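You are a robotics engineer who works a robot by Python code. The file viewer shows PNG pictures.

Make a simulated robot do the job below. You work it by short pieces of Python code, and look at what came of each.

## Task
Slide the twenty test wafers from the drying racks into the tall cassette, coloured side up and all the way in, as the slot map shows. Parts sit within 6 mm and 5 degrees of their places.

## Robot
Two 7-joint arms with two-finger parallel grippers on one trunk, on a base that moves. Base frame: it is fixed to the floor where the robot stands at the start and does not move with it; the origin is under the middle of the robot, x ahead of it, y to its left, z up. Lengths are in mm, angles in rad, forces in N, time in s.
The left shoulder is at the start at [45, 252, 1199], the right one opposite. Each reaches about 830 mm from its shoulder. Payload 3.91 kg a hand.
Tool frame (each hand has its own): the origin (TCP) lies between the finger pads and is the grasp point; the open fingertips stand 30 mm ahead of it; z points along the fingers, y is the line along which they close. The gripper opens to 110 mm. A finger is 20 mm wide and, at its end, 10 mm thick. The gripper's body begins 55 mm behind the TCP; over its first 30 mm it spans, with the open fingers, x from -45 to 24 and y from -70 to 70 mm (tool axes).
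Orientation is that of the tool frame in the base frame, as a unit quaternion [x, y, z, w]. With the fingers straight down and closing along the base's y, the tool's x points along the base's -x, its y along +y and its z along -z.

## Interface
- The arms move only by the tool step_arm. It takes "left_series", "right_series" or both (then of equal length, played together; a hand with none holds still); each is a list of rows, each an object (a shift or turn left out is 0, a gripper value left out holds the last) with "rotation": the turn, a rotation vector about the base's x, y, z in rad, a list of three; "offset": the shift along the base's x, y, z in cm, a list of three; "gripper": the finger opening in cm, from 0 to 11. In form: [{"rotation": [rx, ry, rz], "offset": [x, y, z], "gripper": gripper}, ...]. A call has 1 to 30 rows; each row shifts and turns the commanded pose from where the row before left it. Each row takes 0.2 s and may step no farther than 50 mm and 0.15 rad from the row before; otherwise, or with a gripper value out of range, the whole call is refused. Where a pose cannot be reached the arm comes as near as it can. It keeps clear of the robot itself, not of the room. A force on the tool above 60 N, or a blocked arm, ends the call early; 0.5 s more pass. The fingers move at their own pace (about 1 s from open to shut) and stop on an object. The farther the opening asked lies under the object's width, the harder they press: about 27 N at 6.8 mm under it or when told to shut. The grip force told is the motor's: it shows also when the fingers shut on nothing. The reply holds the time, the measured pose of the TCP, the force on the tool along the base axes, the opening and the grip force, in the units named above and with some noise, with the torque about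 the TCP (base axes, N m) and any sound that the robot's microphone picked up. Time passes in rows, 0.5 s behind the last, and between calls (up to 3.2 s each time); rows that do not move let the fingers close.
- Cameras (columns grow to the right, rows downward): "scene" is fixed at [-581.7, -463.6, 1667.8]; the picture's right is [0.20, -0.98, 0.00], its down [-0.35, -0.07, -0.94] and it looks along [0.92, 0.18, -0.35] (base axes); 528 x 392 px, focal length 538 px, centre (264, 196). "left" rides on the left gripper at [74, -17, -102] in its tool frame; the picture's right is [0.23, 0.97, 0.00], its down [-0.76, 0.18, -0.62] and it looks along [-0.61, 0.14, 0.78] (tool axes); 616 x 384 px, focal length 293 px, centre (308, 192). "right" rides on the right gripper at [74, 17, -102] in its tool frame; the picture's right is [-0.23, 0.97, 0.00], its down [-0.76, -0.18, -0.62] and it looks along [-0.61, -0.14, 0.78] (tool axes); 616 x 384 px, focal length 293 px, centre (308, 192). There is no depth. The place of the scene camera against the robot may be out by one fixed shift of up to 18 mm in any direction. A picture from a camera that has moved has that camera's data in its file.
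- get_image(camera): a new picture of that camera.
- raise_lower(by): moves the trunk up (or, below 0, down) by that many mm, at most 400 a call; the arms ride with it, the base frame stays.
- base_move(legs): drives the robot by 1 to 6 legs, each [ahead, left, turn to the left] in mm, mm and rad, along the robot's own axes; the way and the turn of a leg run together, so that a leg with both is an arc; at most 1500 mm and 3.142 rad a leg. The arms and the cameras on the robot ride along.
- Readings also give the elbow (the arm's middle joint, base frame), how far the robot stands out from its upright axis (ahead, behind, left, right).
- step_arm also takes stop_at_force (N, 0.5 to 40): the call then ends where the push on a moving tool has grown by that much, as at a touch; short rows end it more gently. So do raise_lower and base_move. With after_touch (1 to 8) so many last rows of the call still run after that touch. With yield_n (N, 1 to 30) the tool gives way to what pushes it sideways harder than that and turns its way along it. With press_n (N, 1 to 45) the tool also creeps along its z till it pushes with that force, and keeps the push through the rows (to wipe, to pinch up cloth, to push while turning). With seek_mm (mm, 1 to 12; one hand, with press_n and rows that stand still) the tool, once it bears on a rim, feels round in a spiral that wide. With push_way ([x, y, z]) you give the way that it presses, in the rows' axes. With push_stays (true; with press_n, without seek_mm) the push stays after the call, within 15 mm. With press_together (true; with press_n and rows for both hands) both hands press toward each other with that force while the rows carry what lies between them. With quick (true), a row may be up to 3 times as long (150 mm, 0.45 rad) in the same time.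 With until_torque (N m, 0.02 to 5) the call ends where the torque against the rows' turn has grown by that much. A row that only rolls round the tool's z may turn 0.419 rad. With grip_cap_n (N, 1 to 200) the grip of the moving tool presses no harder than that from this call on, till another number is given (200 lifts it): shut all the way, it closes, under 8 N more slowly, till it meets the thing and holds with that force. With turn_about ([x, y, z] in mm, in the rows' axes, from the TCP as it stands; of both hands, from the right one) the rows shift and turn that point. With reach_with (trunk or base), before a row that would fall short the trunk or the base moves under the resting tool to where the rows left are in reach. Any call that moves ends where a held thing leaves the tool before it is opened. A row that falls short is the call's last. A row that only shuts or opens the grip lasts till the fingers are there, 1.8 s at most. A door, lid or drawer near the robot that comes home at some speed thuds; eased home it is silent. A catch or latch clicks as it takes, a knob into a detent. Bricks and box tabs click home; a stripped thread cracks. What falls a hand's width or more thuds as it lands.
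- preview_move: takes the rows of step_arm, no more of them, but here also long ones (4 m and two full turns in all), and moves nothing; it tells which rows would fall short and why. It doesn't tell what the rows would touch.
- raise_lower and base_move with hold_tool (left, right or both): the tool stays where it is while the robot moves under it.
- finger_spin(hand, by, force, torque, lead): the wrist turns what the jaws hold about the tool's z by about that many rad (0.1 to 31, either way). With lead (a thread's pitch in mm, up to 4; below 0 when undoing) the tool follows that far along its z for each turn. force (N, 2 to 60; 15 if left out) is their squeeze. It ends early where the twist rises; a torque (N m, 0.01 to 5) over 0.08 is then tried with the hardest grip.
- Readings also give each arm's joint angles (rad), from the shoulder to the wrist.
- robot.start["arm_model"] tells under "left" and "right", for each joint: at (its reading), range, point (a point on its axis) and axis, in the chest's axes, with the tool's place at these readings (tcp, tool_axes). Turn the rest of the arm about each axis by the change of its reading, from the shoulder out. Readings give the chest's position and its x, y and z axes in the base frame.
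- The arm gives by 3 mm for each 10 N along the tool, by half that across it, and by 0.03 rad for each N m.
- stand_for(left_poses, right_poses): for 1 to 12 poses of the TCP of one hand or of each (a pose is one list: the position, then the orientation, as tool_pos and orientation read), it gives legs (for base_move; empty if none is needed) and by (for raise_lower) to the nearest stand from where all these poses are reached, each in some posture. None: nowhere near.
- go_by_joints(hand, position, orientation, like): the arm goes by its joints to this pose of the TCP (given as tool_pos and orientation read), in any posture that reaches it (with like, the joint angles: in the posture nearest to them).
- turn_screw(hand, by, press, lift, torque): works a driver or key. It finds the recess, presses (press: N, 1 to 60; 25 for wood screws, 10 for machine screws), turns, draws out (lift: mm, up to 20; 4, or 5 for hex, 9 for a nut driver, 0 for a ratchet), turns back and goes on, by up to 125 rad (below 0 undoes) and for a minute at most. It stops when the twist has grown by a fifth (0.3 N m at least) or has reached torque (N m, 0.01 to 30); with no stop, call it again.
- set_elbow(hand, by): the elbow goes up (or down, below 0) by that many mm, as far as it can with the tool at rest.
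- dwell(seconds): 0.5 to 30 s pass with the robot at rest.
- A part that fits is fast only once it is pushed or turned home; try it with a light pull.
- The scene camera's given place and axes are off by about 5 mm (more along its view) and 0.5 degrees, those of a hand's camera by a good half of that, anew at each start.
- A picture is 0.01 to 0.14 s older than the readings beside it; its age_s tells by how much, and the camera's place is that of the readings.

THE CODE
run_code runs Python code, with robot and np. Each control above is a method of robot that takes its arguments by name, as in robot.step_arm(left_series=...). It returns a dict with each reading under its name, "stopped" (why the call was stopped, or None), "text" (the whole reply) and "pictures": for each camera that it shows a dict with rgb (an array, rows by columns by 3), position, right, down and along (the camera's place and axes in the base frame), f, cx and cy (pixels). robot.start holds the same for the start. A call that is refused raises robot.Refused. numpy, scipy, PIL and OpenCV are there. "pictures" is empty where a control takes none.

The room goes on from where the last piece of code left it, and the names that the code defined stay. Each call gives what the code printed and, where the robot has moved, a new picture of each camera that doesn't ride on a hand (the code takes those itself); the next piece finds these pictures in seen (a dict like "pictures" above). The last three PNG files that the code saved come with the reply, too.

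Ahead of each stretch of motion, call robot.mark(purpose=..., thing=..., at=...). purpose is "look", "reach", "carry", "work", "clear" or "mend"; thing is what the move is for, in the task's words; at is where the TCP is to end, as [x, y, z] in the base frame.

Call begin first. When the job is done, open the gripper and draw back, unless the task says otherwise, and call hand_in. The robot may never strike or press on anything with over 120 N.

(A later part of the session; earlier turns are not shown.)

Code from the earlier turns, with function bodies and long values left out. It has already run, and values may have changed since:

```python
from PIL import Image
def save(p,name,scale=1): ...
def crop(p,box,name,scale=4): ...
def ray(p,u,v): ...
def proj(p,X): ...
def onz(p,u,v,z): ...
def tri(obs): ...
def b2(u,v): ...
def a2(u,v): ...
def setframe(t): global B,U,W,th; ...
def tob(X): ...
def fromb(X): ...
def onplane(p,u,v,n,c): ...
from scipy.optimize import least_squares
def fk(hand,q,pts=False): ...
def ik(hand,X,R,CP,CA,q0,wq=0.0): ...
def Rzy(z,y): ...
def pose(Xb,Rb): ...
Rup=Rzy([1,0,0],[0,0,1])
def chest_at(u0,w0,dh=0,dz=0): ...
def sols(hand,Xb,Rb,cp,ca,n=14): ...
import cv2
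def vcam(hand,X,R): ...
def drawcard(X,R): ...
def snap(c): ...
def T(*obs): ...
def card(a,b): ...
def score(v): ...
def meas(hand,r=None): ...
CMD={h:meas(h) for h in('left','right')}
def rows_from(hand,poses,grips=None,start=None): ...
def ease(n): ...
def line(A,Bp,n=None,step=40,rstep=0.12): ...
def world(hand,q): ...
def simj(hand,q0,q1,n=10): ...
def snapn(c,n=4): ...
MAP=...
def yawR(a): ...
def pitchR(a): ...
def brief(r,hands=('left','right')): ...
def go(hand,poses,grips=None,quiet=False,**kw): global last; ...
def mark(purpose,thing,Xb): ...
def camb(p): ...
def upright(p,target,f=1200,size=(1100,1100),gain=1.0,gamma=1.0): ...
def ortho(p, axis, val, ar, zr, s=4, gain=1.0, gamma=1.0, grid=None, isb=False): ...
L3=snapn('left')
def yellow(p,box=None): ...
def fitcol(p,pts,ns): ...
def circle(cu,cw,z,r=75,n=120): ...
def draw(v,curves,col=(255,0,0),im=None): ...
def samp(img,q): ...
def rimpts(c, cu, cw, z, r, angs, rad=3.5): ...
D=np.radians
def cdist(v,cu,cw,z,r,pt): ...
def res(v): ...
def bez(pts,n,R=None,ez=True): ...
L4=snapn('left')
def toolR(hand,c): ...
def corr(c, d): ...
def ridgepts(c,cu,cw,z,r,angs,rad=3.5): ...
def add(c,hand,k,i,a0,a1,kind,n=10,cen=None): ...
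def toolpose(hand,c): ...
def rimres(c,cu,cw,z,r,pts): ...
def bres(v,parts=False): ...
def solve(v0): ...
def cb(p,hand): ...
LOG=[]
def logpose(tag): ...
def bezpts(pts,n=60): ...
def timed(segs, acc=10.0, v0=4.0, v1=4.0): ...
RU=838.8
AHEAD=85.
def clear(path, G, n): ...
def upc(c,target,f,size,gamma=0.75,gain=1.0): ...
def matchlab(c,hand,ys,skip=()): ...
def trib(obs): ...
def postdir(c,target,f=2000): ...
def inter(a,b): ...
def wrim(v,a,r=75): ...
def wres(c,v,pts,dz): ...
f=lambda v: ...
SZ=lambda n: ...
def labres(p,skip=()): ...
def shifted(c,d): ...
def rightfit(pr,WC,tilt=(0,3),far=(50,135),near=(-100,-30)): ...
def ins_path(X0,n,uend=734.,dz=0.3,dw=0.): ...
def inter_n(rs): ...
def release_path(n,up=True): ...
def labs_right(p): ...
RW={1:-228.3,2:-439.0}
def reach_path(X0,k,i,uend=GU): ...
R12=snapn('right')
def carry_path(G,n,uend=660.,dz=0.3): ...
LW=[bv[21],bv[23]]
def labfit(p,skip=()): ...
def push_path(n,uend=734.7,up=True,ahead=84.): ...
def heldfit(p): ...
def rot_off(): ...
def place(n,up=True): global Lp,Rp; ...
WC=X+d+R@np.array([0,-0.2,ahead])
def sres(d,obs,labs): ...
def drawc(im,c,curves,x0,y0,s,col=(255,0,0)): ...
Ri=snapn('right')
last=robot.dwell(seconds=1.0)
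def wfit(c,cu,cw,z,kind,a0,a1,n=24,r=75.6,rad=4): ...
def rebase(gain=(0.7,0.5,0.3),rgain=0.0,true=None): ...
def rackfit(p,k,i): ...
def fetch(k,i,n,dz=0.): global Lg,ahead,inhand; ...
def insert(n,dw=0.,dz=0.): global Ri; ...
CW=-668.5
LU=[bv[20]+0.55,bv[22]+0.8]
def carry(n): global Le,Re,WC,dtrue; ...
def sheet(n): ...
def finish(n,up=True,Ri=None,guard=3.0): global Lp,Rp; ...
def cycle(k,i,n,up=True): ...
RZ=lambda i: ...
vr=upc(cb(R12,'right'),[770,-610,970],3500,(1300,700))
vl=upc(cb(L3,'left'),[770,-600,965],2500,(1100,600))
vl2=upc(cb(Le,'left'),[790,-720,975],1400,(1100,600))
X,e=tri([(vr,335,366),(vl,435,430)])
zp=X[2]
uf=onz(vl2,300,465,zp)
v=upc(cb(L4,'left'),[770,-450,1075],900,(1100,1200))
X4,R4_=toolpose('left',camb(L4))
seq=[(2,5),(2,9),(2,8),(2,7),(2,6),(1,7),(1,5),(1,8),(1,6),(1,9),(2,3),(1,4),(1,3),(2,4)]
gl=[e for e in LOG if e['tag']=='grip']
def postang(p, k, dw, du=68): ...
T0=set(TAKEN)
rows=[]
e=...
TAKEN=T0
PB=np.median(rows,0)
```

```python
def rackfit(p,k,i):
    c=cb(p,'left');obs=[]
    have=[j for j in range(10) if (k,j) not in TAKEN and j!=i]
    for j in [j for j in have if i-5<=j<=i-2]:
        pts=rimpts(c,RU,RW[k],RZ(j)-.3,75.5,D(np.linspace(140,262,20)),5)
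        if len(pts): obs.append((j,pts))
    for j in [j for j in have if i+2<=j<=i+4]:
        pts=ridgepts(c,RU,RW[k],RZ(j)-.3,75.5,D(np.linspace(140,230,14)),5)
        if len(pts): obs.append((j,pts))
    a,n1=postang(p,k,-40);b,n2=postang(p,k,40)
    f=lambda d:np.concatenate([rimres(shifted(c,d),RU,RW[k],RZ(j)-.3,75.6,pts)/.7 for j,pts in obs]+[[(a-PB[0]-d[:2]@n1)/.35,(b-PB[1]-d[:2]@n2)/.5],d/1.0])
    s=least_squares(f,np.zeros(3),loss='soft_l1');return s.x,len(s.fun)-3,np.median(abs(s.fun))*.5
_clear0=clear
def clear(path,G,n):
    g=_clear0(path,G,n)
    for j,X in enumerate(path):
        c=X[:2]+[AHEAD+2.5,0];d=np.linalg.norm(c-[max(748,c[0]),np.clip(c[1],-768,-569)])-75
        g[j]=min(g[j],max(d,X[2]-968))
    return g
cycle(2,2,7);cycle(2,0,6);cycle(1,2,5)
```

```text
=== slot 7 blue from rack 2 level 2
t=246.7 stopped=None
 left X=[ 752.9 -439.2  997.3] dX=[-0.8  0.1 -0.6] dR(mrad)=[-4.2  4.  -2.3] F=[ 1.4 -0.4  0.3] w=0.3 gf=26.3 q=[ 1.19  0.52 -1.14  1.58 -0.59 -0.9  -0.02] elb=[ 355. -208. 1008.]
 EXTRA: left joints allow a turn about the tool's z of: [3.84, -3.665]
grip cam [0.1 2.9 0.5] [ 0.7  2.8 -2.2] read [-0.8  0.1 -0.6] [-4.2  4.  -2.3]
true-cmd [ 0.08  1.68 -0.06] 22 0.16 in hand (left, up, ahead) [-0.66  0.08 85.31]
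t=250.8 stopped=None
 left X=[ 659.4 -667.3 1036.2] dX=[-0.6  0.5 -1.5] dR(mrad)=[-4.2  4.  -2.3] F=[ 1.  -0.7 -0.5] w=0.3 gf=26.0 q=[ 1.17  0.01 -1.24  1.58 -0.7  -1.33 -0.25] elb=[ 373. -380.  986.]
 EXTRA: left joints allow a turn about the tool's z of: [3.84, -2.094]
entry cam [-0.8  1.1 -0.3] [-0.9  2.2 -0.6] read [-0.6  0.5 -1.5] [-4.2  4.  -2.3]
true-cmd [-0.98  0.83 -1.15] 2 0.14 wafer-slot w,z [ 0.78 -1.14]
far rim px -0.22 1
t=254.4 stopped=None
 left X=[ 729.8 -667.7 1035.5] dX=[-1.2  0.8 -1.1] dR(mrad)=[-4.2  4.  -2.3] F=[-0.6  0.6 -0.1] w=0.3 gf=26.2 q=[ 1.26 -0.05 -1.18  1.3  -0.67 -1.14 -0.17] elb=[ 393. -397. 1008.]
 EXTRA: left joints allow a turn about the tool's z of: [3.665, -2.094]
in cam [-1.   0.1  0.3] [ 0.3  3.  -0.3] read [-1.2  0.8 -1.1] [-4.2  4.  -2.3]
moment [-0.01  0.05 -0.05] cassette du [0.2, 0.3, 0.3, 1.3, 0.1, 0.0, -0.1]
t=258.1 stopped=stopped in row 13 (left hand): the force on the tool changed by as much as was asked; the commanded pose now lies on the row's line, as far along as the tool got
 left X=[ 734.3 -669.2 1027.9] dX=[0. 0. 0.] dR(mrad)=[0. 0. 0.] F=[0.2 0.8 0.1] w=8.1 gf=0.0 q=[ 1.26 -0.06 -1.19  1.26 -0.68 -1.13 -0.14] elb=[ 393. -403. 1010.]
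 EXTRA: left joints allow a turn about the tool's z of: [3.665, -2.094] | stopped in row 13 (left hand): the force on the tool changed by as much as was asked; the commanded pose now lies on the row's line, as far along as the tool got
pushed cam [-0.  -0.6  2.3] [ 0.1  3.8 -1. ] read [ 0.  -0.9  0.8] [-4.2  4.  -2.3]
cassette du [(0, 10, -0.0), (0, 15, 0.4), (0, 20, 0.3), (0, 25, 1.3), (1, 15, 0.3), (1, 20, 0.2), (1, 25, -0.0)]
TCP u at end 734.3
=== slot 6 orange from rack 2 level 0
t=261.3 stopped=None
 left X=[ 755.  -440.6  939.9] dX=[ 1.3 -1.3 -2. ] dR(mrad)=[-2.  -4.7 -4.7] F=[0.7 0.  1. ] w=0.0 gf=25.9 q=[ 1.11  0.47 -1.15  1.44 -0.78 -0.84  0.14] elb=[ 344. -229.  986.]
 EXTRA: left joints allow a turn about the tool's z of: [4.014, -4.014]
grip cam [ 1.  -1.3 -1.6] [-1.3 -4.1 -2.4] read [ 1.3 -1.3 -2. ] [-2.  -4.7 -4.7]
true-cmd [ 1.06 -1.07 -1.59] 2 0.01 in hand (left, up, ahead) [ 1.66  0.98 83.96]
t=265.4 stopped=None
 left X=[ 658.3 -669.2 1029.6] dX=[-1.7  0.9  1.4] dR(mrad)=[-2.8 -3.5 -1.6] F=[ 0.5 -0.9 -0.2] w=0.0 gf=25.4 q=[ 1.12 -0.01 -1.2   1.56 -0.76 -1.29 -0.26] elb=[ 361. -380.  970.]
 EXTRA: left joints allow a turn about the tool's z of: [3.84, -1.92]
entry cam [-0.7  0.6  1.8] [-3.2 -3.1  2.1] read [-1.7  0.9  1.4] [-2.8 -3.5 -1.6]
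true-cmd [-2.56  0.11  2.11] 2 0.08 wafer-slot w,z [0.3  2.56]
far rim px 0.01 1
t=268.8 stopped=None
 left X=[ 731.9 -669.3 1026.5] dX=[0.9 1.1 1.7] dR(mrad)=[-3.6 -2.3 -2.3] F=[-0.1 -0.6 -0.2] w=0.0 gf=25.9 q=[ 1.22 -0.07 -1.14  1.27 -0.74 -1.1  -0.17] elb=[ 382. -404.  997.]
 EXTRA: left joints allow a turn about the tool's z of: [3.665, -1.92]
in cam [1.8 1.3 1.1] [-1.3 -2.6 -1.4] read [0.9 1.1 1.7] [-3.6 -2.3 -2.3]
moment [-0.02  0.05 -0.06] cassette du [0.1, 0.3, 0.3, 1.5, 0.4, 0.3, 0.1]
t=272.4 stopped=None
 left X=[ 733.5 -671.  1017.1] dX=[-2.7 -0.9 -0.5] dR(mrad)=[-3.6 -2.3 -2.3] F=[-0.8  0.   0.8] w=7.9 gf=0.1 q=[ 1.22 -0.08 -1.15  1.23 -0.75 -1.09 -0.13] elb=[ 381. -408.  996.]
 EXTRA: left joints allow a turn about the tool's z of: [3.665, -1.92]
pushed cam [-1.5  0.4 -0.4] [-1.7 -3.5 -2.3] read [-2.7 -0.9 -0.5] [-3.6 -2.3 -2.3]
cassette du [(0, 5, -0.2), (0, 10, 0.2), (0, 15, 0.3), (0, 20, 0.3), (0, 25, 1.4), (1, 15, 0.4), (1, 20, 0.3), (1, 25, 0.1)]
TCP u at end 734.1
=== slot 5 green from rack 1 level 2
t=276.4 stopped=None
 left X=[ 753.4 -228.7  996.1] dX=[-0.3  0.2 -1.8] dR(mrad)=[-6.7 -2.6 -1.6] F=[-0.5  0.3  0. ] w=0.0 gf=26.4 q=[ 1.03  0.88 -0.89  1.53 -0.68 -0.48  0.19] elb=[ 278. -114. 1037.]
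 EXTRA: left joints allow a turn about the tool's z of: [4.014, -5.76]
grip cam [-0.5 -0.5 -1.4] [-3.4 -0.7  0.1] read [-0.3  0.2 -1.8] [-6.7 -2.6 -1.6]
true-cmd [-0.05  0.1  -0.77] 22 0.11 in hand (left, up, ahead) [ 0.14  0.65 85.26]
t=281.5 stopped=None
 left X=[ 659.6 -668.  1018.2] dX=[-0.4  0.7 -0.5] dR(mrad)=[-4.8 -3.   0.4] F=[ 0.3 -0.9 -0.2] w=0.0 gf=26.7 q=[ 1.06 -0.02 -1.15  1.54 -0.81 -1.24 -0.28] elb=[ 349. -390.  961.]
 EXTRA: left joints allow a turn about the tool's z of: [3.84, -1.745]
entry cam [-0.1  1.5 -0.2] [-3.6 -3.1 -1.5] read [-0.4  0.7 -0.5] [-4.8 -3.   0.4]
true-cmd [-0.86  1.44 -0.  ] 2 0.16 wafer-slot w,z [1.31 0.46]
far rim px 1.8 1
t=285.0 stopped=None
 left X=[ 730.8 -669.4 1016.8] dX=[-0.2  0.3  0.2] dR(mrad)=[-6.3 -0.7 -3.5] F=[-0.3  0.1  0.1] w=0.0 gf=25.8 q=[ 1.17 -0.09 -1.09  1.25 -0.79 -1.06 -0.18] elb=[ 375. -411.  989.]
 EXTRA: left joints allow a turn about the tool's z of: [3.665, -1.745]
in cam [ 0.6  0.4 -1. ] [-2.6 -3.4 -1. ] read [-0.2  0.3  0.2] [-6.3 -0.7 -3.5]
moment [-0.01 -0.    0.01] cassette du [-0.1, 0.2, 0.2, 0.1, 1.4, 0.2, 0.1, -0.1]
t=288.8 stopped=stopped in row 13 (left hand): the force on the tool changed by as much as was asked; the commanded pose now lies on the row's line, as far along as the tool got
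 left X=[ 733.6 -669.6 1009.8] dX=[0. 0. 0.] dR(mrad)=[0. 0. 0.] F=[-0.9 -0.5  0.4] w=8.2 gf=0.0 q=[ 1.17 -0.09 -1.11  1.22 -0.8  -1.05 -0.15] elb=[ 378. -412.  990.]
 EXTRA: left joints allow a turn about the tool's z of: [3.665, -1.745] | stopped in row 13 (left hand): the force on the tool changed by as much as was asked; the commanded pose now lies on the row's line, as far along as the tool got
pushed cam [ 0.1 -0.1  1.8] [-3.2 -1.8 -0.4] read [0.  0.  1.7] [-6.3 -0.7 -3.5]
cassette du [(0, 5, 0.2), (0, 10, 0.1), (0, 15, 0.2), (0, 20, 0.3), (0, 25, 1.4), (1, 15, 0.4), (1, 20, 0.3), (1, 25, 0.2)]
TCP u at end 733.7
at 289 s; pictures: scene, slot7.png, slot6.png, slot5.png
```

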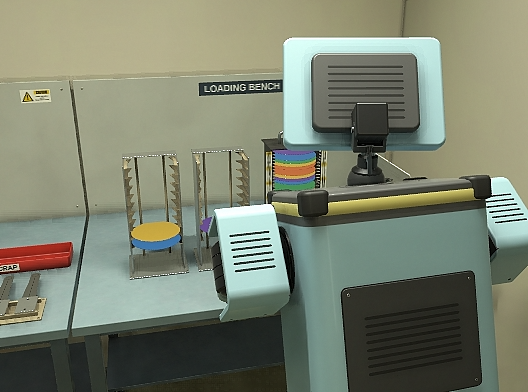

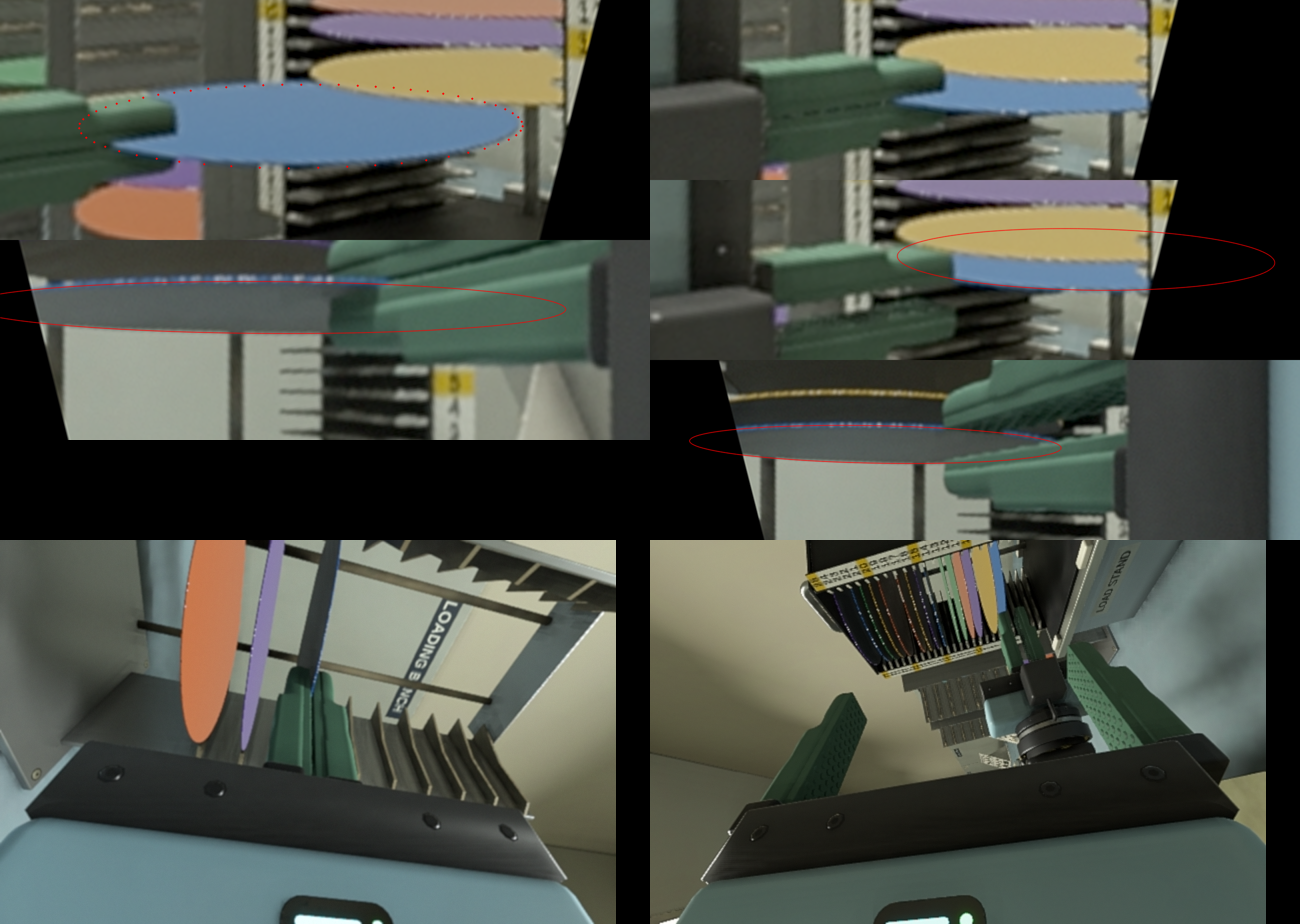

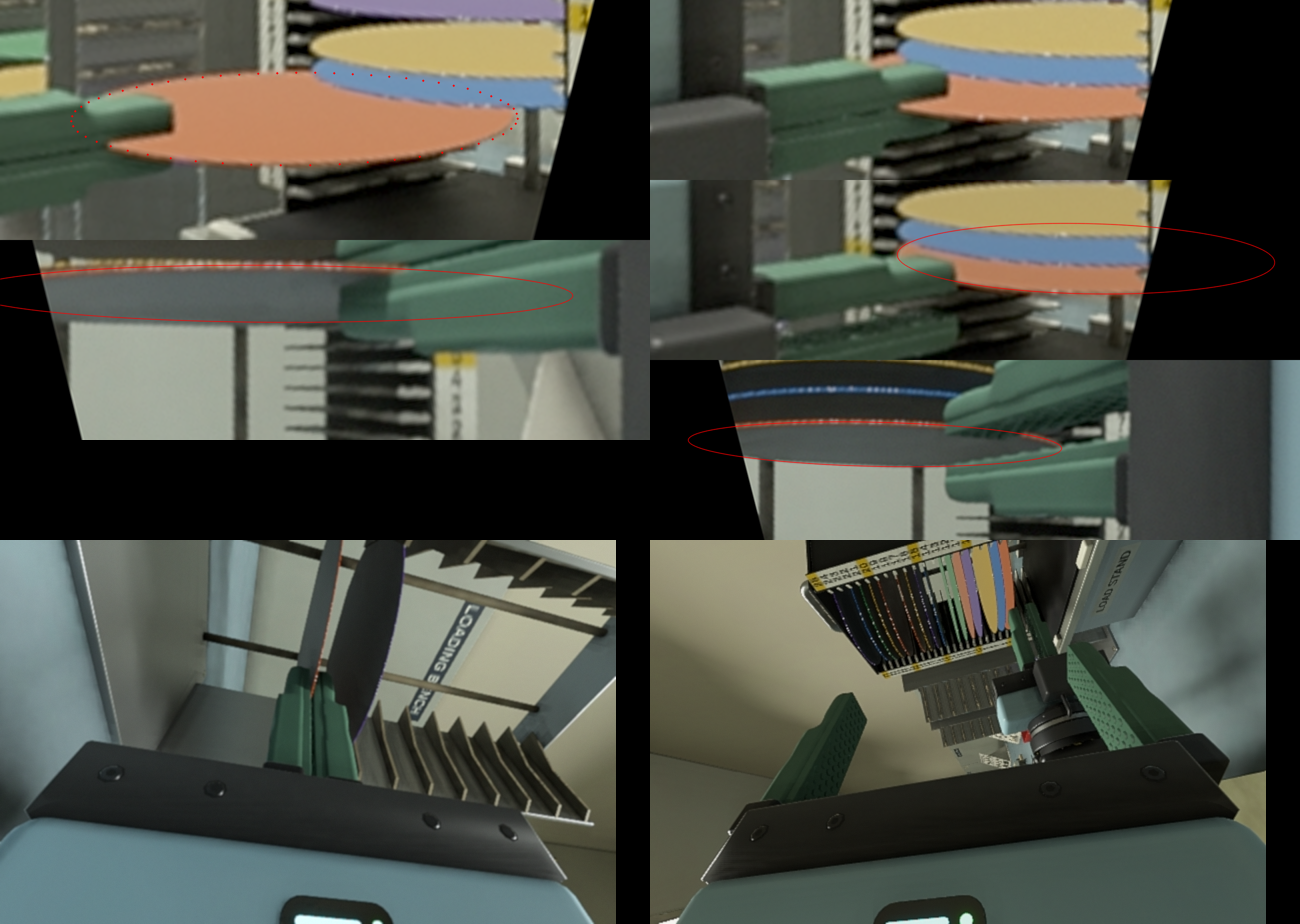

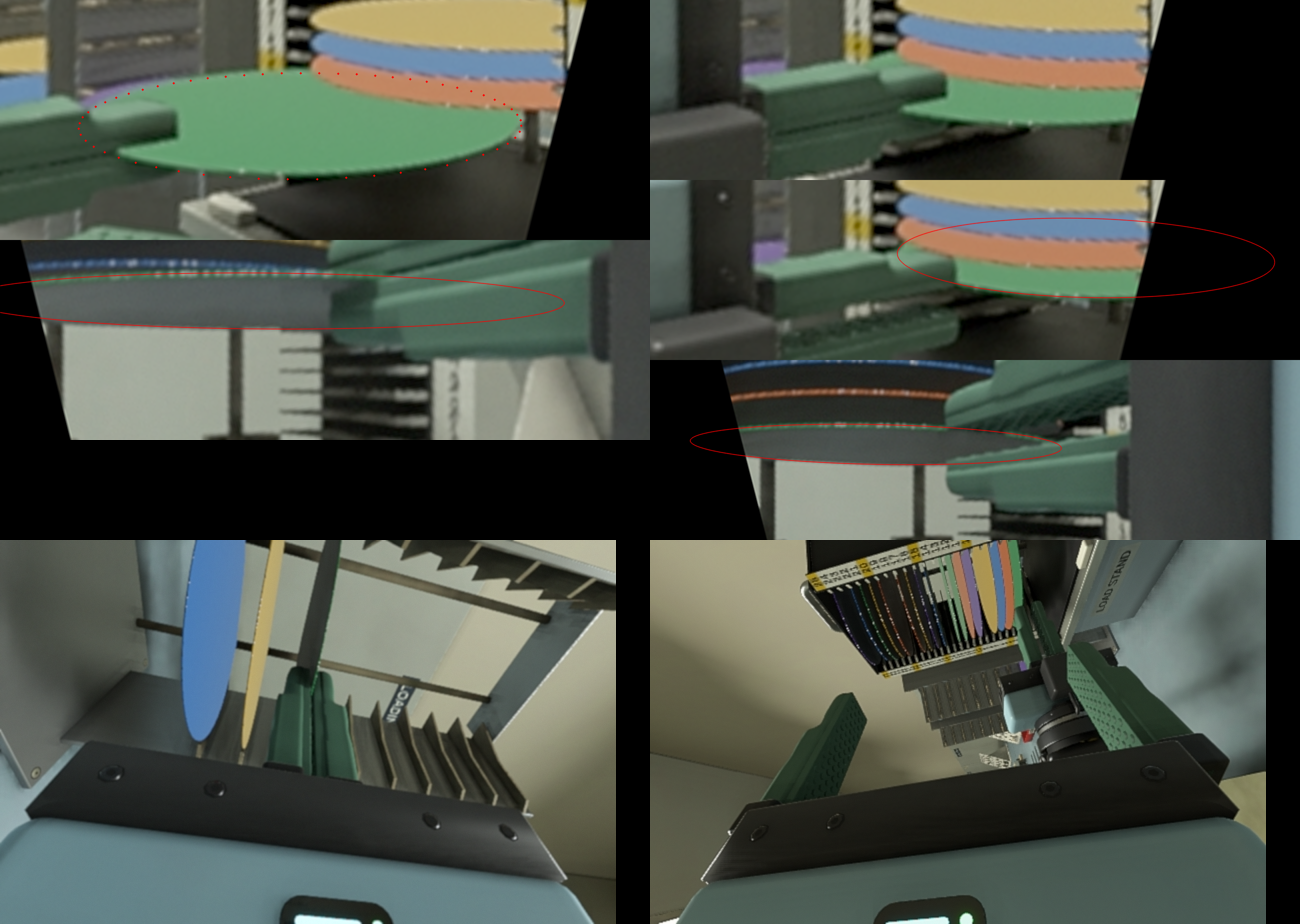

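```python
def push_path(n,uend=734.7,up=True,ahead=84.):
    X=CMD['left'][0].copy();zp=SZ(n)-3.0+(-7.3 if up else 7.6);ub=X[0]+ahead-75-30-(5.5 if up else 7.0);zr=SZ(n)-2.2
    pts=[X,[X[0]-7,X[1],zr],[X[0]-18,X[1],zr],[ub+1.5,X[1],zr],[ub,X[1],(zr+zp)/2],[ub+2,X[1],zp]]
    pts2=[[u,X[1],zp] for u in list(np.linspace(ub+2,uend-3,6)[1:])+[uend-1.2,uend]]
    return [(np.array(p,float),Rup) for p in pts],[(np.array(p,float),Rup) for p in pts2]
def cycle(k,i,n,up=True,rg=0.1):
    print('=== slot',n,MAP[n],'from rack',k,'level',i)
    rebase((0.5,0.5,0.4),rg)
    fetch(k,i,n);carry(n);insert(n,dw=-0.2);finish(n,up=up,Ri=Ri);sheet(n)
cycle(2,1,3,rg=0.3);cycle(1,0,2,up=False)
```

```text
=== slot 3 purple from rack 2 level 1
t=291.9 stopped=None
 left X=[ 757.2 -439.9  969.2] dX=[ 3.5 -0.6 -0.7] dR(mrad)=[ 3.5 -2.8 -1.6] F=[ 0.3  0.3 -0.3] w=0.0 gf=26.1 q=[ 1.05  0.45 -1.    1.5  -0.72 -0.8  -0.05] elb=[ 335. -236.  978.]
 EXTRA: left joints allow a turn about the tool's z of: [4.014, -3.316]
grip cam [ 2.3 -0.7 -0.6] [ 5.1 -2.8 -1.4] read [ 3.5 -0.6 -0.7] [ 3.5 -2.8 -1.6]
true-cmd [ 2.75  1.02 -0.59] 2 0.17 in hand (left, up, ahead) [-0.07  0.   82.1 ]
t=296.2 stopped=None
 left X=[ 658.4 -669.  1000.3] dX=[-1.6 -0.5  0.7] dR(mrad)=[ 3.5 -2.8 -1.6] F=[-0.7  0.1 -0.2] w=0.0 gf=26.4 q=[ 1.01 -0.03 -1.13  1.51 -0.87 -1.19 -0.26] elb=[ 339. -396.  950.]
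 EXTRA: left joints allow a turn about the tool's z of: [3.84, -1.745]
entry cam [-1.6 -0.8  1.4] [ 5.5 -2.4 -1.6] read [-1.6 -0.5  0.7] [ 3.5 -2.8 -1.6]
true-cmd [-4.06  0.6   0.42] 3 0.5 wafer-slot w,z [0.47 0.81]
far rim px -0.96 1
Traceback (most recent call last):
  File "code75", line 10, in <module>
    cycle(2,1,3,rg=0.3);cycle(1,0,2,up=False)
    ~~~~~^^^^^^^^^^^^^^
  File "code75", line 9, in cycle
    fetch(k,i,n);carry(n);insert(n,dw=-0.2);finish(n,up=up,Ri=Ri);sheet(n)
                 ~~~~~^^^
  File "code69", line 22, in carry
    assert m>=2 and e<0.5
           ^^^^^^^^^^^^^^
AssertionError
at 296 s; pictures: scene, grip.png, entry.png
```

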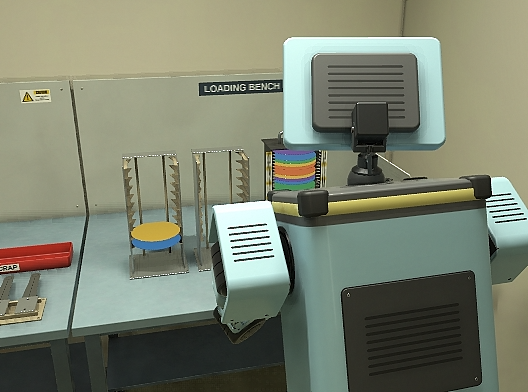

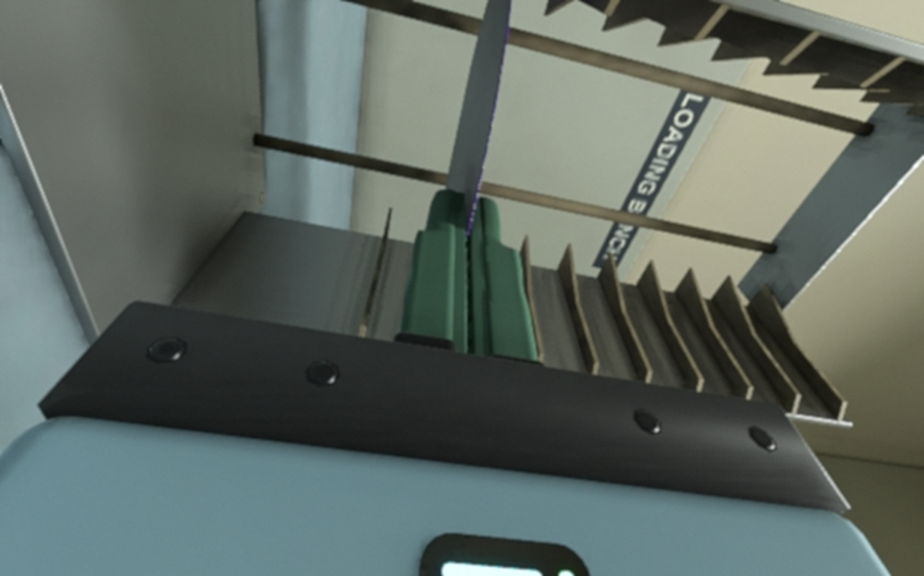

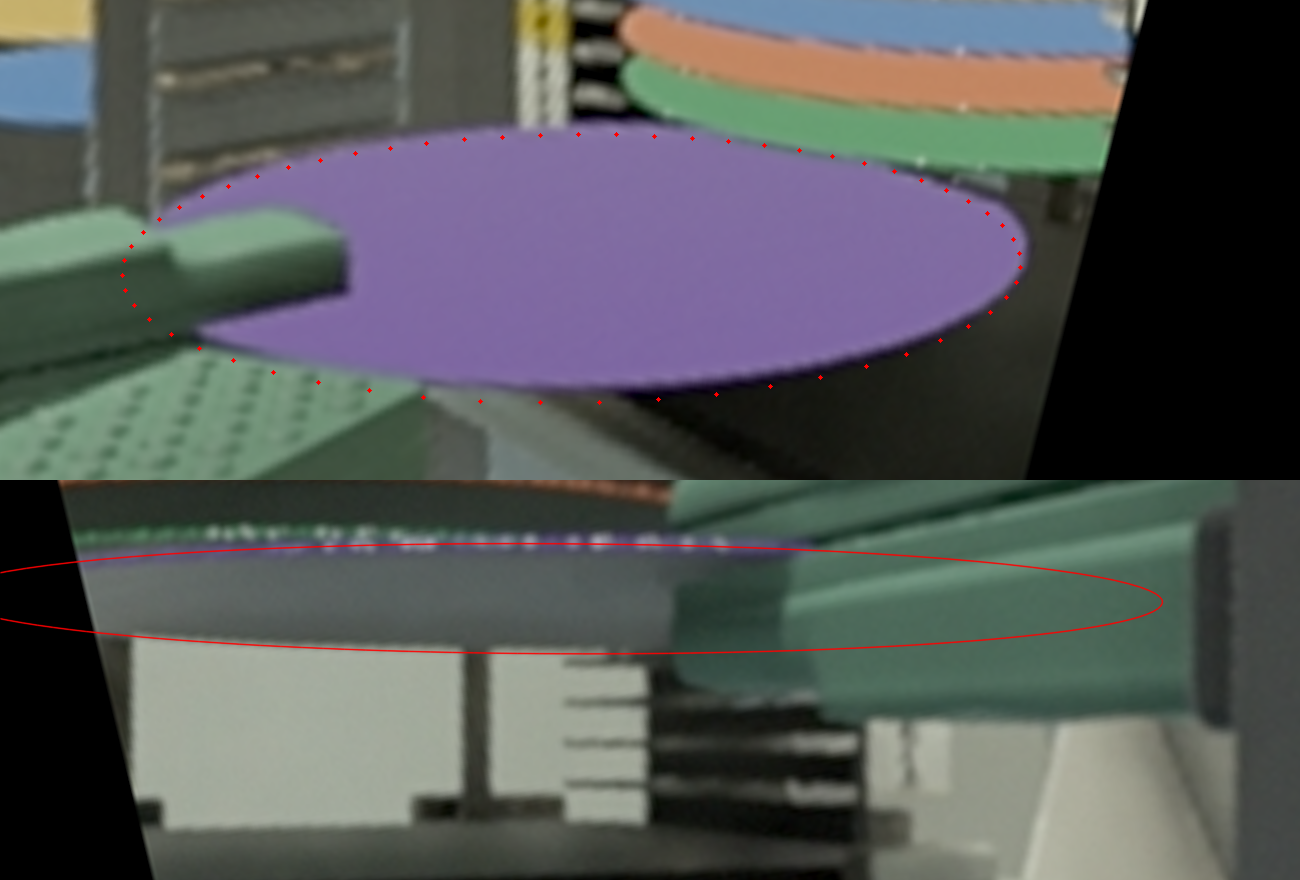

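```python
Le=snapn('left',3);Re=snapn('right',3)
c=cb(Le,'left');X,R=toolpose('left',camb(Le));print(X,CMD['left'][0])
for a in matchlab(camb(Le),'left',yellow(Le)): print(a[3],a[4],a[4]-proj(c,[LU[a[2]],LW[a[2]],SZ(a[3])]))
save(Le,'a.png',2)
cr=cb(Re,'right');W0=X+R@np.array([inhand[0],0,ahead])
def topfit(cr,W0,R,zprior=None):
    W=W0.copy();tilt=np.array([1000*R[2,2],1000*R[2,0]])
    for it in range(2):
        far=rimpts(cr,*W,75,D(np.linspace(55,140,12)),3);near=rimpts(cr,*W,75,D(np.linspace(-130,-25,16)),3)
        f=lambda v:np.r_[wres(cr,v,far,.35)/.2,wres(cr,v,near,-.1)/.2,(v[:2]-W0[:2])/1.2,(v[2]-W0[2])/1.0,(v[3:]-tilt)/2]
        s=least_squares(f,np.r_[W,tilt],loss='soft_l1');W=s.x[:3]
    return s.x,len(far),len(near),np.median(abs(s.fun))*.2
print(W0,topfit(cr,W0,R),SZ(3))
# ledge tips against the light wall, left camera
pr=upc(c,[880,-731,995],2500,(300,500),gamma=1.0);Image.fromarray(pr['rgb']).save('b.png')
for n in(1,2,3): print(n,proj(pr,[883,-730,SZ(n)-4.75]))
```

```text
[ 658.38 -669.2  1001.03] [ 660.   -668.43  999.63]
10 [352.15 181.73] [ 0.63 -1.37]
15 [395.67 191.03] [-0.3  -0.28]
20 [437.78 199.14] [-0.73 -0.01]
25 [478.32 206.82] [-0.92  0.15]
[ 740.47 -669.4  1001.22] (array([ 739.66, -667.76, 1001.84,    2.69,   -3.34]), 11, 16, np.float64(0.12466003697243676)) 999.3299999999999
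1 [135.31 387.54]
2 [135.31 320.5 ]
3 [135.31 253.47]
at 296 s; pictures: a.png, b.png
```

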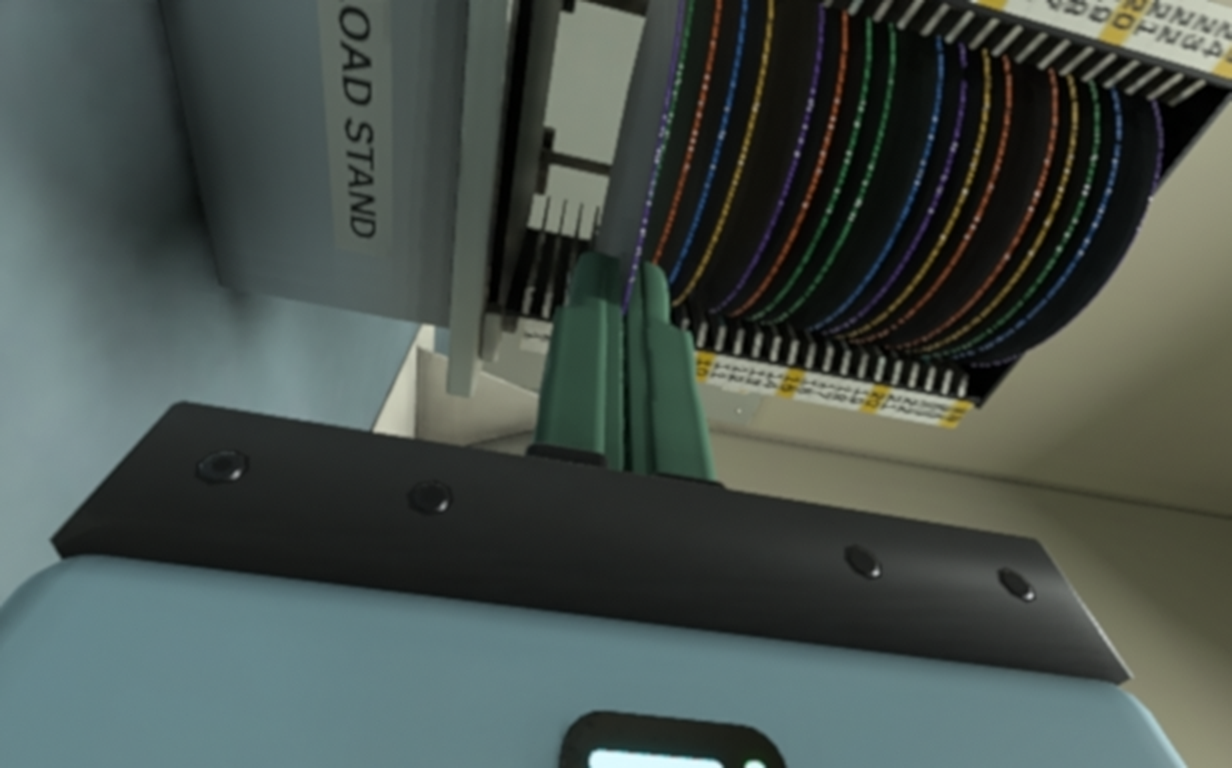

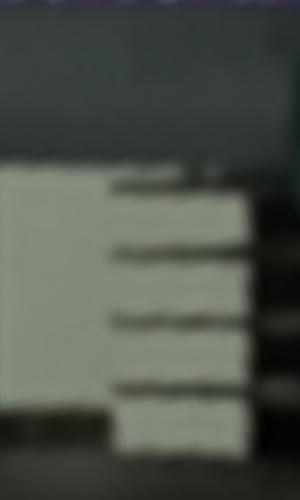

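```python
def measure_low(n):
    global WC,dtrue,Le,Re
    Le=snapn('left',2);Re=snapn('right',2)
    d,m,e=labfit(Le,[(1,j) for j in(5,10,25)]+[(0,j) for j in(5,10,15,20,25)]);X,R=toolpose('left',camb(Le));dtrue=X+0.6*d-CMD['left'][0]
    W1=X+0.6*d+R@np.array([inhand[0],-0.1,ahead]);W2=topfit(cb(Re,'right'),W1,R)
    WC=(W1+W2[0][:3])/2;print('labels',d,m,round(e,2),'W1',W1,'right',W2,'wafer-slot w,z',(WC[1:]-[CW,SZ(n)]).round(2))
measure_low(3)
insert(3,dw=-0.2,dz=-0.6);finish(3,Ri=Ri);sheet(3)
```

```text
labels [-0.9   0.53  0.02] 2 0.14 W1 [ 739.93 -669.08 1001.13] right (array([ 739.51, -667.91, 1001.88,    2.72,   -3.57]), 11, 16, np.float64(0.12233282509117949)) wafer-slot w,z [0.01 2.18]
t=299.5 stopped=None
 left X=[ 730.6 -668.7  995.9] dX=[-0.4 -0.3 -0.3] dR(mrad)=[ 3.8 -6.  -0.4] F=[-0.2  0.5  0.1] w=0.0 gf=26.3 q=[ 1.12 -0.11 -1.07  1.2  -0.87 -1.02 -0.15] elb=[ 362. -417.  981.]
 EXTRA: left joints allow a turn about the tool's z of: [3.84, -1.745]
in cam [ 0.7 -1.6 -0.6] [ 4.9 -4.1 -0.2] read [-0.4 -0.3 -0.3] [ 3.8 -6.  -0.4]
moment [ 0.04 -0.03  0.  ] cassette du [0.5, 0.2, 0.5, 0.4, 1.5, 0.4, 0.5, 0.2]
t=303.5 stopped=stopped in row 13 (left hand): the force on the tool changed by as much as was asked; the commanded pose now lies on the row's line, as far along as the tool got
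 left X=[ 733.4 -668.6  989.4] dX=[0. 0. 0.] dR(mrad)=[0. 0. 0.] F=[-0.2 -0.5  0. ] w=8.1 gf=0.1 q=[ 1.13 -0.11 -1.08  1.18 -0.87 -1.02 -0.12] elb=[ 366. -418.  984.]
 EXTRA: left joints allow a turn about the tool's z of: [3.84, -1.745] | stopped in row 13 (left hand): the force on the tool changed by as much as was asked; the commanded pose now lies on the row's line, as far along as the tool got
pushed cam [ 0.4 -0.8  1.7] [ 5.4 -3.3 -1.9] read [0.  0.1 0.4] [ 3.5 -2.8 -1.6]
cassette du [(0, 5, 0.3), (0, 10, 0.0), (0, 15, 0.3), (0, 20, 0.3), (0, 25, 1.2), (1, 15, 0.3), (1, 20, 0.2), (1, 25, 0.1)]
TCP u at end 733.6
at 303 s; pictures: scene, slot3.png
```

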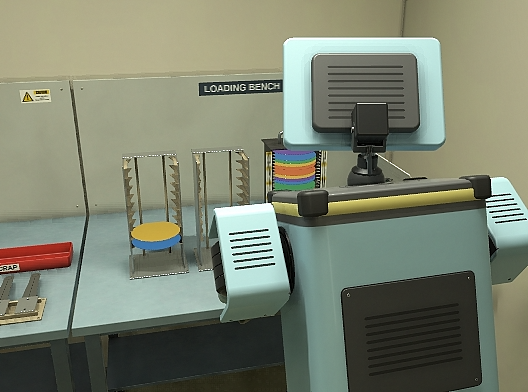

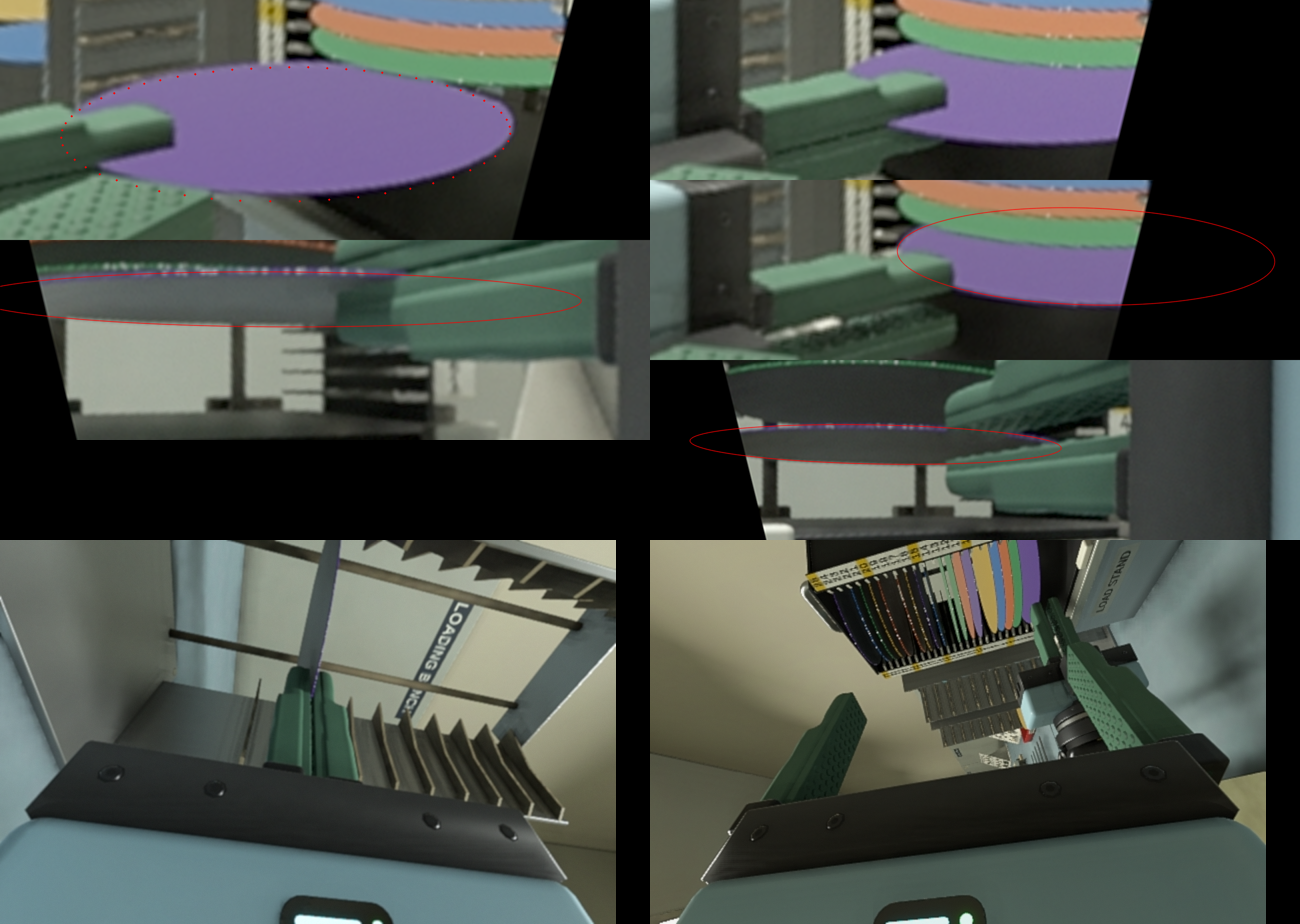

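```python
def carry_low(n):
    G=CMD['left'][0];path=carry_path(G,n,dz=-0.2)
    path=[X+[0,-inhand[0]*np.clip((abs(X[1]-G[1]))/200,0,1),0] for X in path]
    poses=[(X,Rup) for X in path]
    t=robot.preview_move(left_series=rows_from('left',poses))['text'];assert t.startswith('every row'),t
    g=clear(path,G,n);print('least gap',g[4:].min().round(1));assert g[4:].min()>4,g
    mark('carry','%s wafer to slot %d'%(MAP[n],n),[731,CW,SZ(n)])
    go('left',poses);assert not last['stopped']
    logpose('entry');measure_low(n)
    v=upc(cb(Re,'right'),[760,-660,SZ(n)-5],2000,(1300,480));a=v['rgb'].copy()
    for q in proj(v,circle(*WC,75,60)): cv2.circle(a,(int(q[0]),int(q[1])),2,(255,0,0),-1)
    b=draw(upc(cb(Le,'left'),[780,-700,SZ(n)-5],1500,(1300,400)),[circle(*WC)])
    Image.fromarray(np.vstack([a,b])).save('entry.png')
rebase((0.5,0.5,0.4),0.25)
fetch(1,0,2);carry_low(2)
```

```text
t=307.5 stopped=None
 left X=[ 754.1 -229.7  937.9] dX=[ 0.4 -0.8 -4. ] dR(mrad)=[-1.6 -2.7 -0.4] F=[0.2 0.9 0.9] w=0.1 gf=26.2 q=[ 0.9   0.76 -0.76  1.39 -0.98 -0.39  0.35] elb=[ 274. -141.  998.]
 EXTRA: left joints allow a turn about the tool's z of: [4.189, -6.109]
grip cam [ 0.4 -1.7  0. ] [ 0.2 -2.5 -1.7] read [ 0.4 -0.8 -4. ] [-1.6 -2.7 -0.4]
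true-cmd [0.64 0.55 0.05] 2 0.11 in hand (left, up, ahead) [ 0.34  0.69 84.54]
least gap 14.2
t=312.6 stopped=None
 left X=[ 660.2 -667.7  987.5] dX=[ 0.2  1.1 -2.1] dR(mrad)=[-3.1 -0.3 -0.4] F=[ 0.7  0.6 -0.4] w=0.1 gf=26.1 q=[ 0.95 -0.06 -1.06  1.48 -0.94 -1.13 -0.27] elb=[ 325. -400.  938.]
 EXTRA: left joints allow a turn about the tool's z of: [3.84, -1.396]
entry cam [ 0.   0.6 -1.9] [-3.3  0.8 -0.7] read [ 0.2  1.1 -2.1] [-3.1 -0.3 -0.4]
labels [-0.76  0.92  0.56] 2 0.16 W1 [ 744.14 -667.4   987.94] right (array([ 745.27, -666.51,  989.11,   -1.2 ,   -3.28]), 12, 14, np.float64(0.07875972545386871)) wafer-slot w,z [ 1.55 -1.29]
at 313 s; pictures: scene, grip.png, entry.png
```

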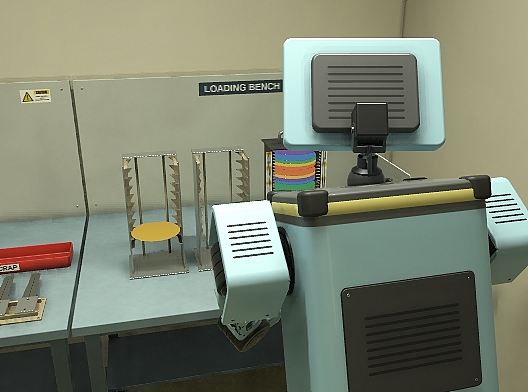

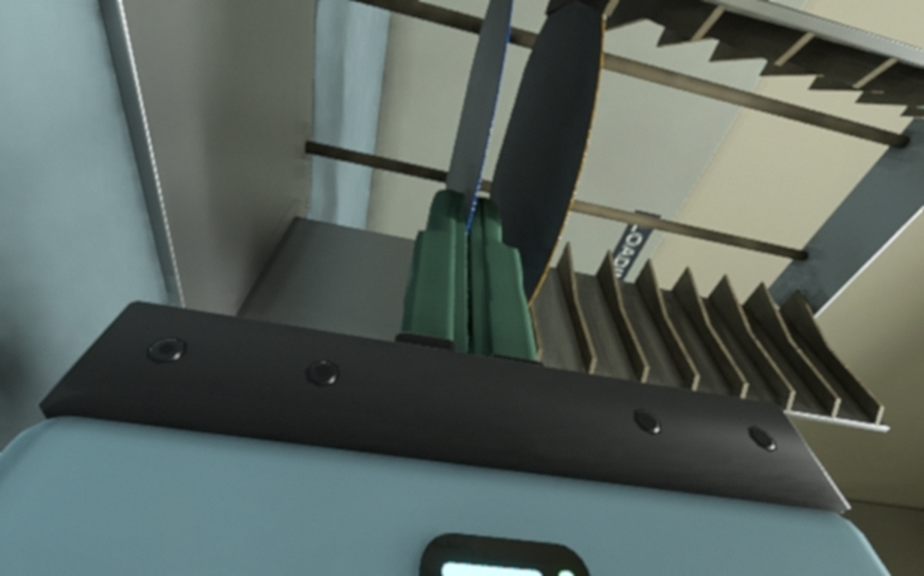

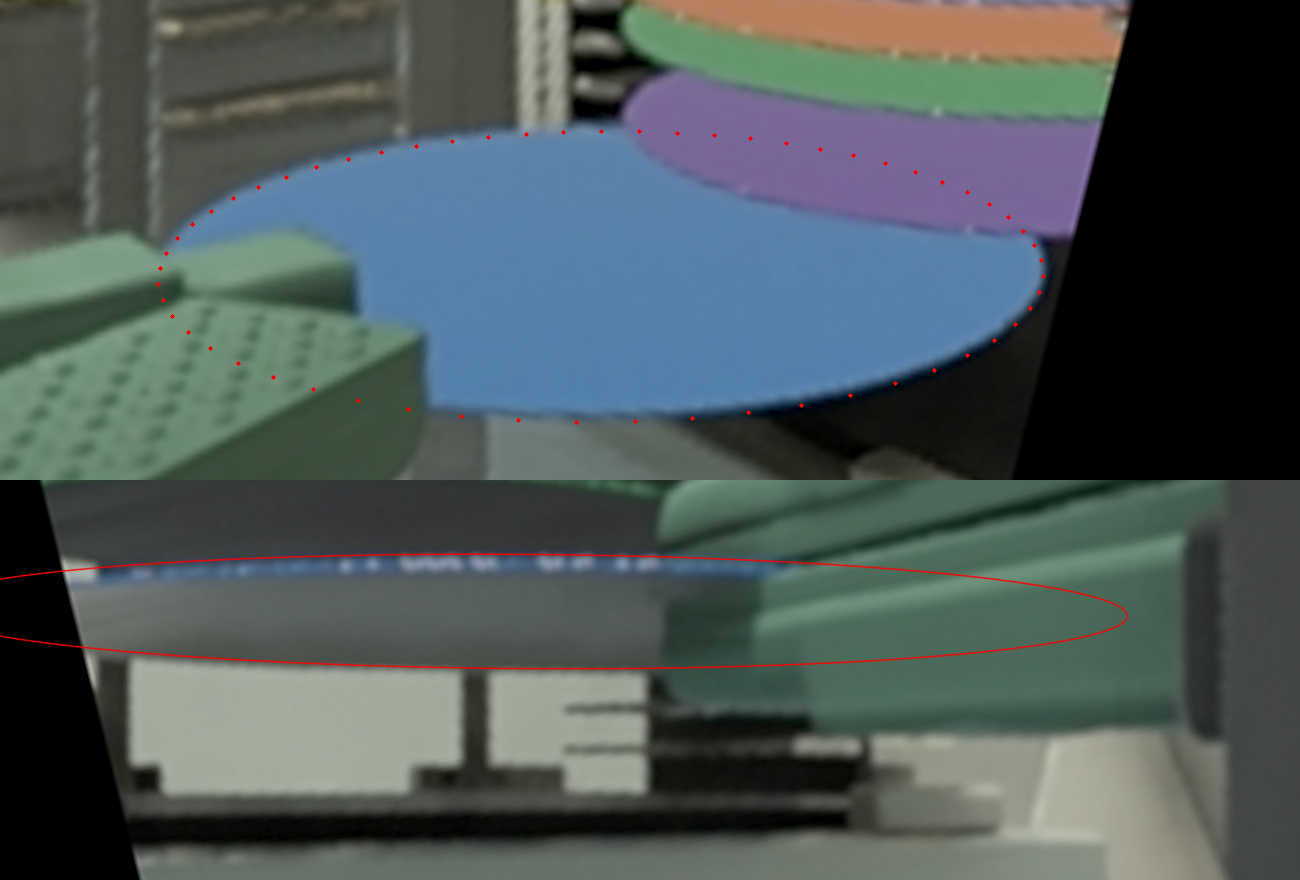

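```python
insert(2,dw=0.1,dz=0.7);finish(2,up=False,Ri=Ri);sheet(2)
Image.fromarray(draw(upc(cb(Lp,'left'),[800,-690,SZ(2)],1300,(1300,600)),[circle(840,CW,SZ(n)-3) for n in(2,3)])).save('a.png')
```

```text
t=315.9 stopped=None
 left X=[ 731.2 -670.1  989. ] dX=[ 0.2 -0.2 -0. ] dR(mrad)=[-4.3 -1.1 -1.6] F=[ 0.4 -0.7  1.2] w=0.1 gf=26.2 q=[ 1.08 -0.13 -1.    1.19 -0.93 -0.98 -0.17] elb=[ 354. -428.  971.]
 EXTRA: left joints allow a turn about the tool's z of: [3.84, -1.396]
in cam [0.1 0.9 0.5] [-1.3 -0.6 -0.1] read [ 0.2 -0.2 -0. ] [-4.3 -1.1 -1.6]
moment [0.01 0.04 0.  ] cassette du [0.4, 0.4, 0.5, 0.5, 1.5, 0.5, 0.4, 0.1]
t=320.0 stopped=stopped in row 13 (left hand): the force on the tool changed by as much as was asked; the commanded pose now lies on the row's line, as far along as the tool got
 left X=[ 734.4 -668.6  994.5] dX=[0. 0. 0.] dR(mrad)=[0. 0. 0.] F=[-0.6  0.2 -0.7] w=7.9 gf=0.1 q=[ 1.09 -0.13 -1.01  1.19 -0.91 -0.98 -0.17] elb=[ 357. -420.  974.]
 EXTRA: left joints allow a turn about the tool's z of: [3.84, -1.396] | stopped in row 13 (left hand): the force on the tool changed by as much as was asked; the commanded pose now lies on the row's line, as far along as the tool got
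pushed cam [-0.7  0.8  1.5] [-3.   0.1 -2.2] read [0.  1.1 0.1] [-5.1  0.1 -2.3]
cassette du [(0, 5, 0.1), (0, 10, 0.1), (0, 15, 0.3), (0, 20, 0.1), (0, 25, 1.2), (1, 15, 0.1), (1, 20, 0.1), (1, 25, -0.1)]
TCP u at end 734.0
at 320 s; pictures: scene, slot2.png, a.png
```

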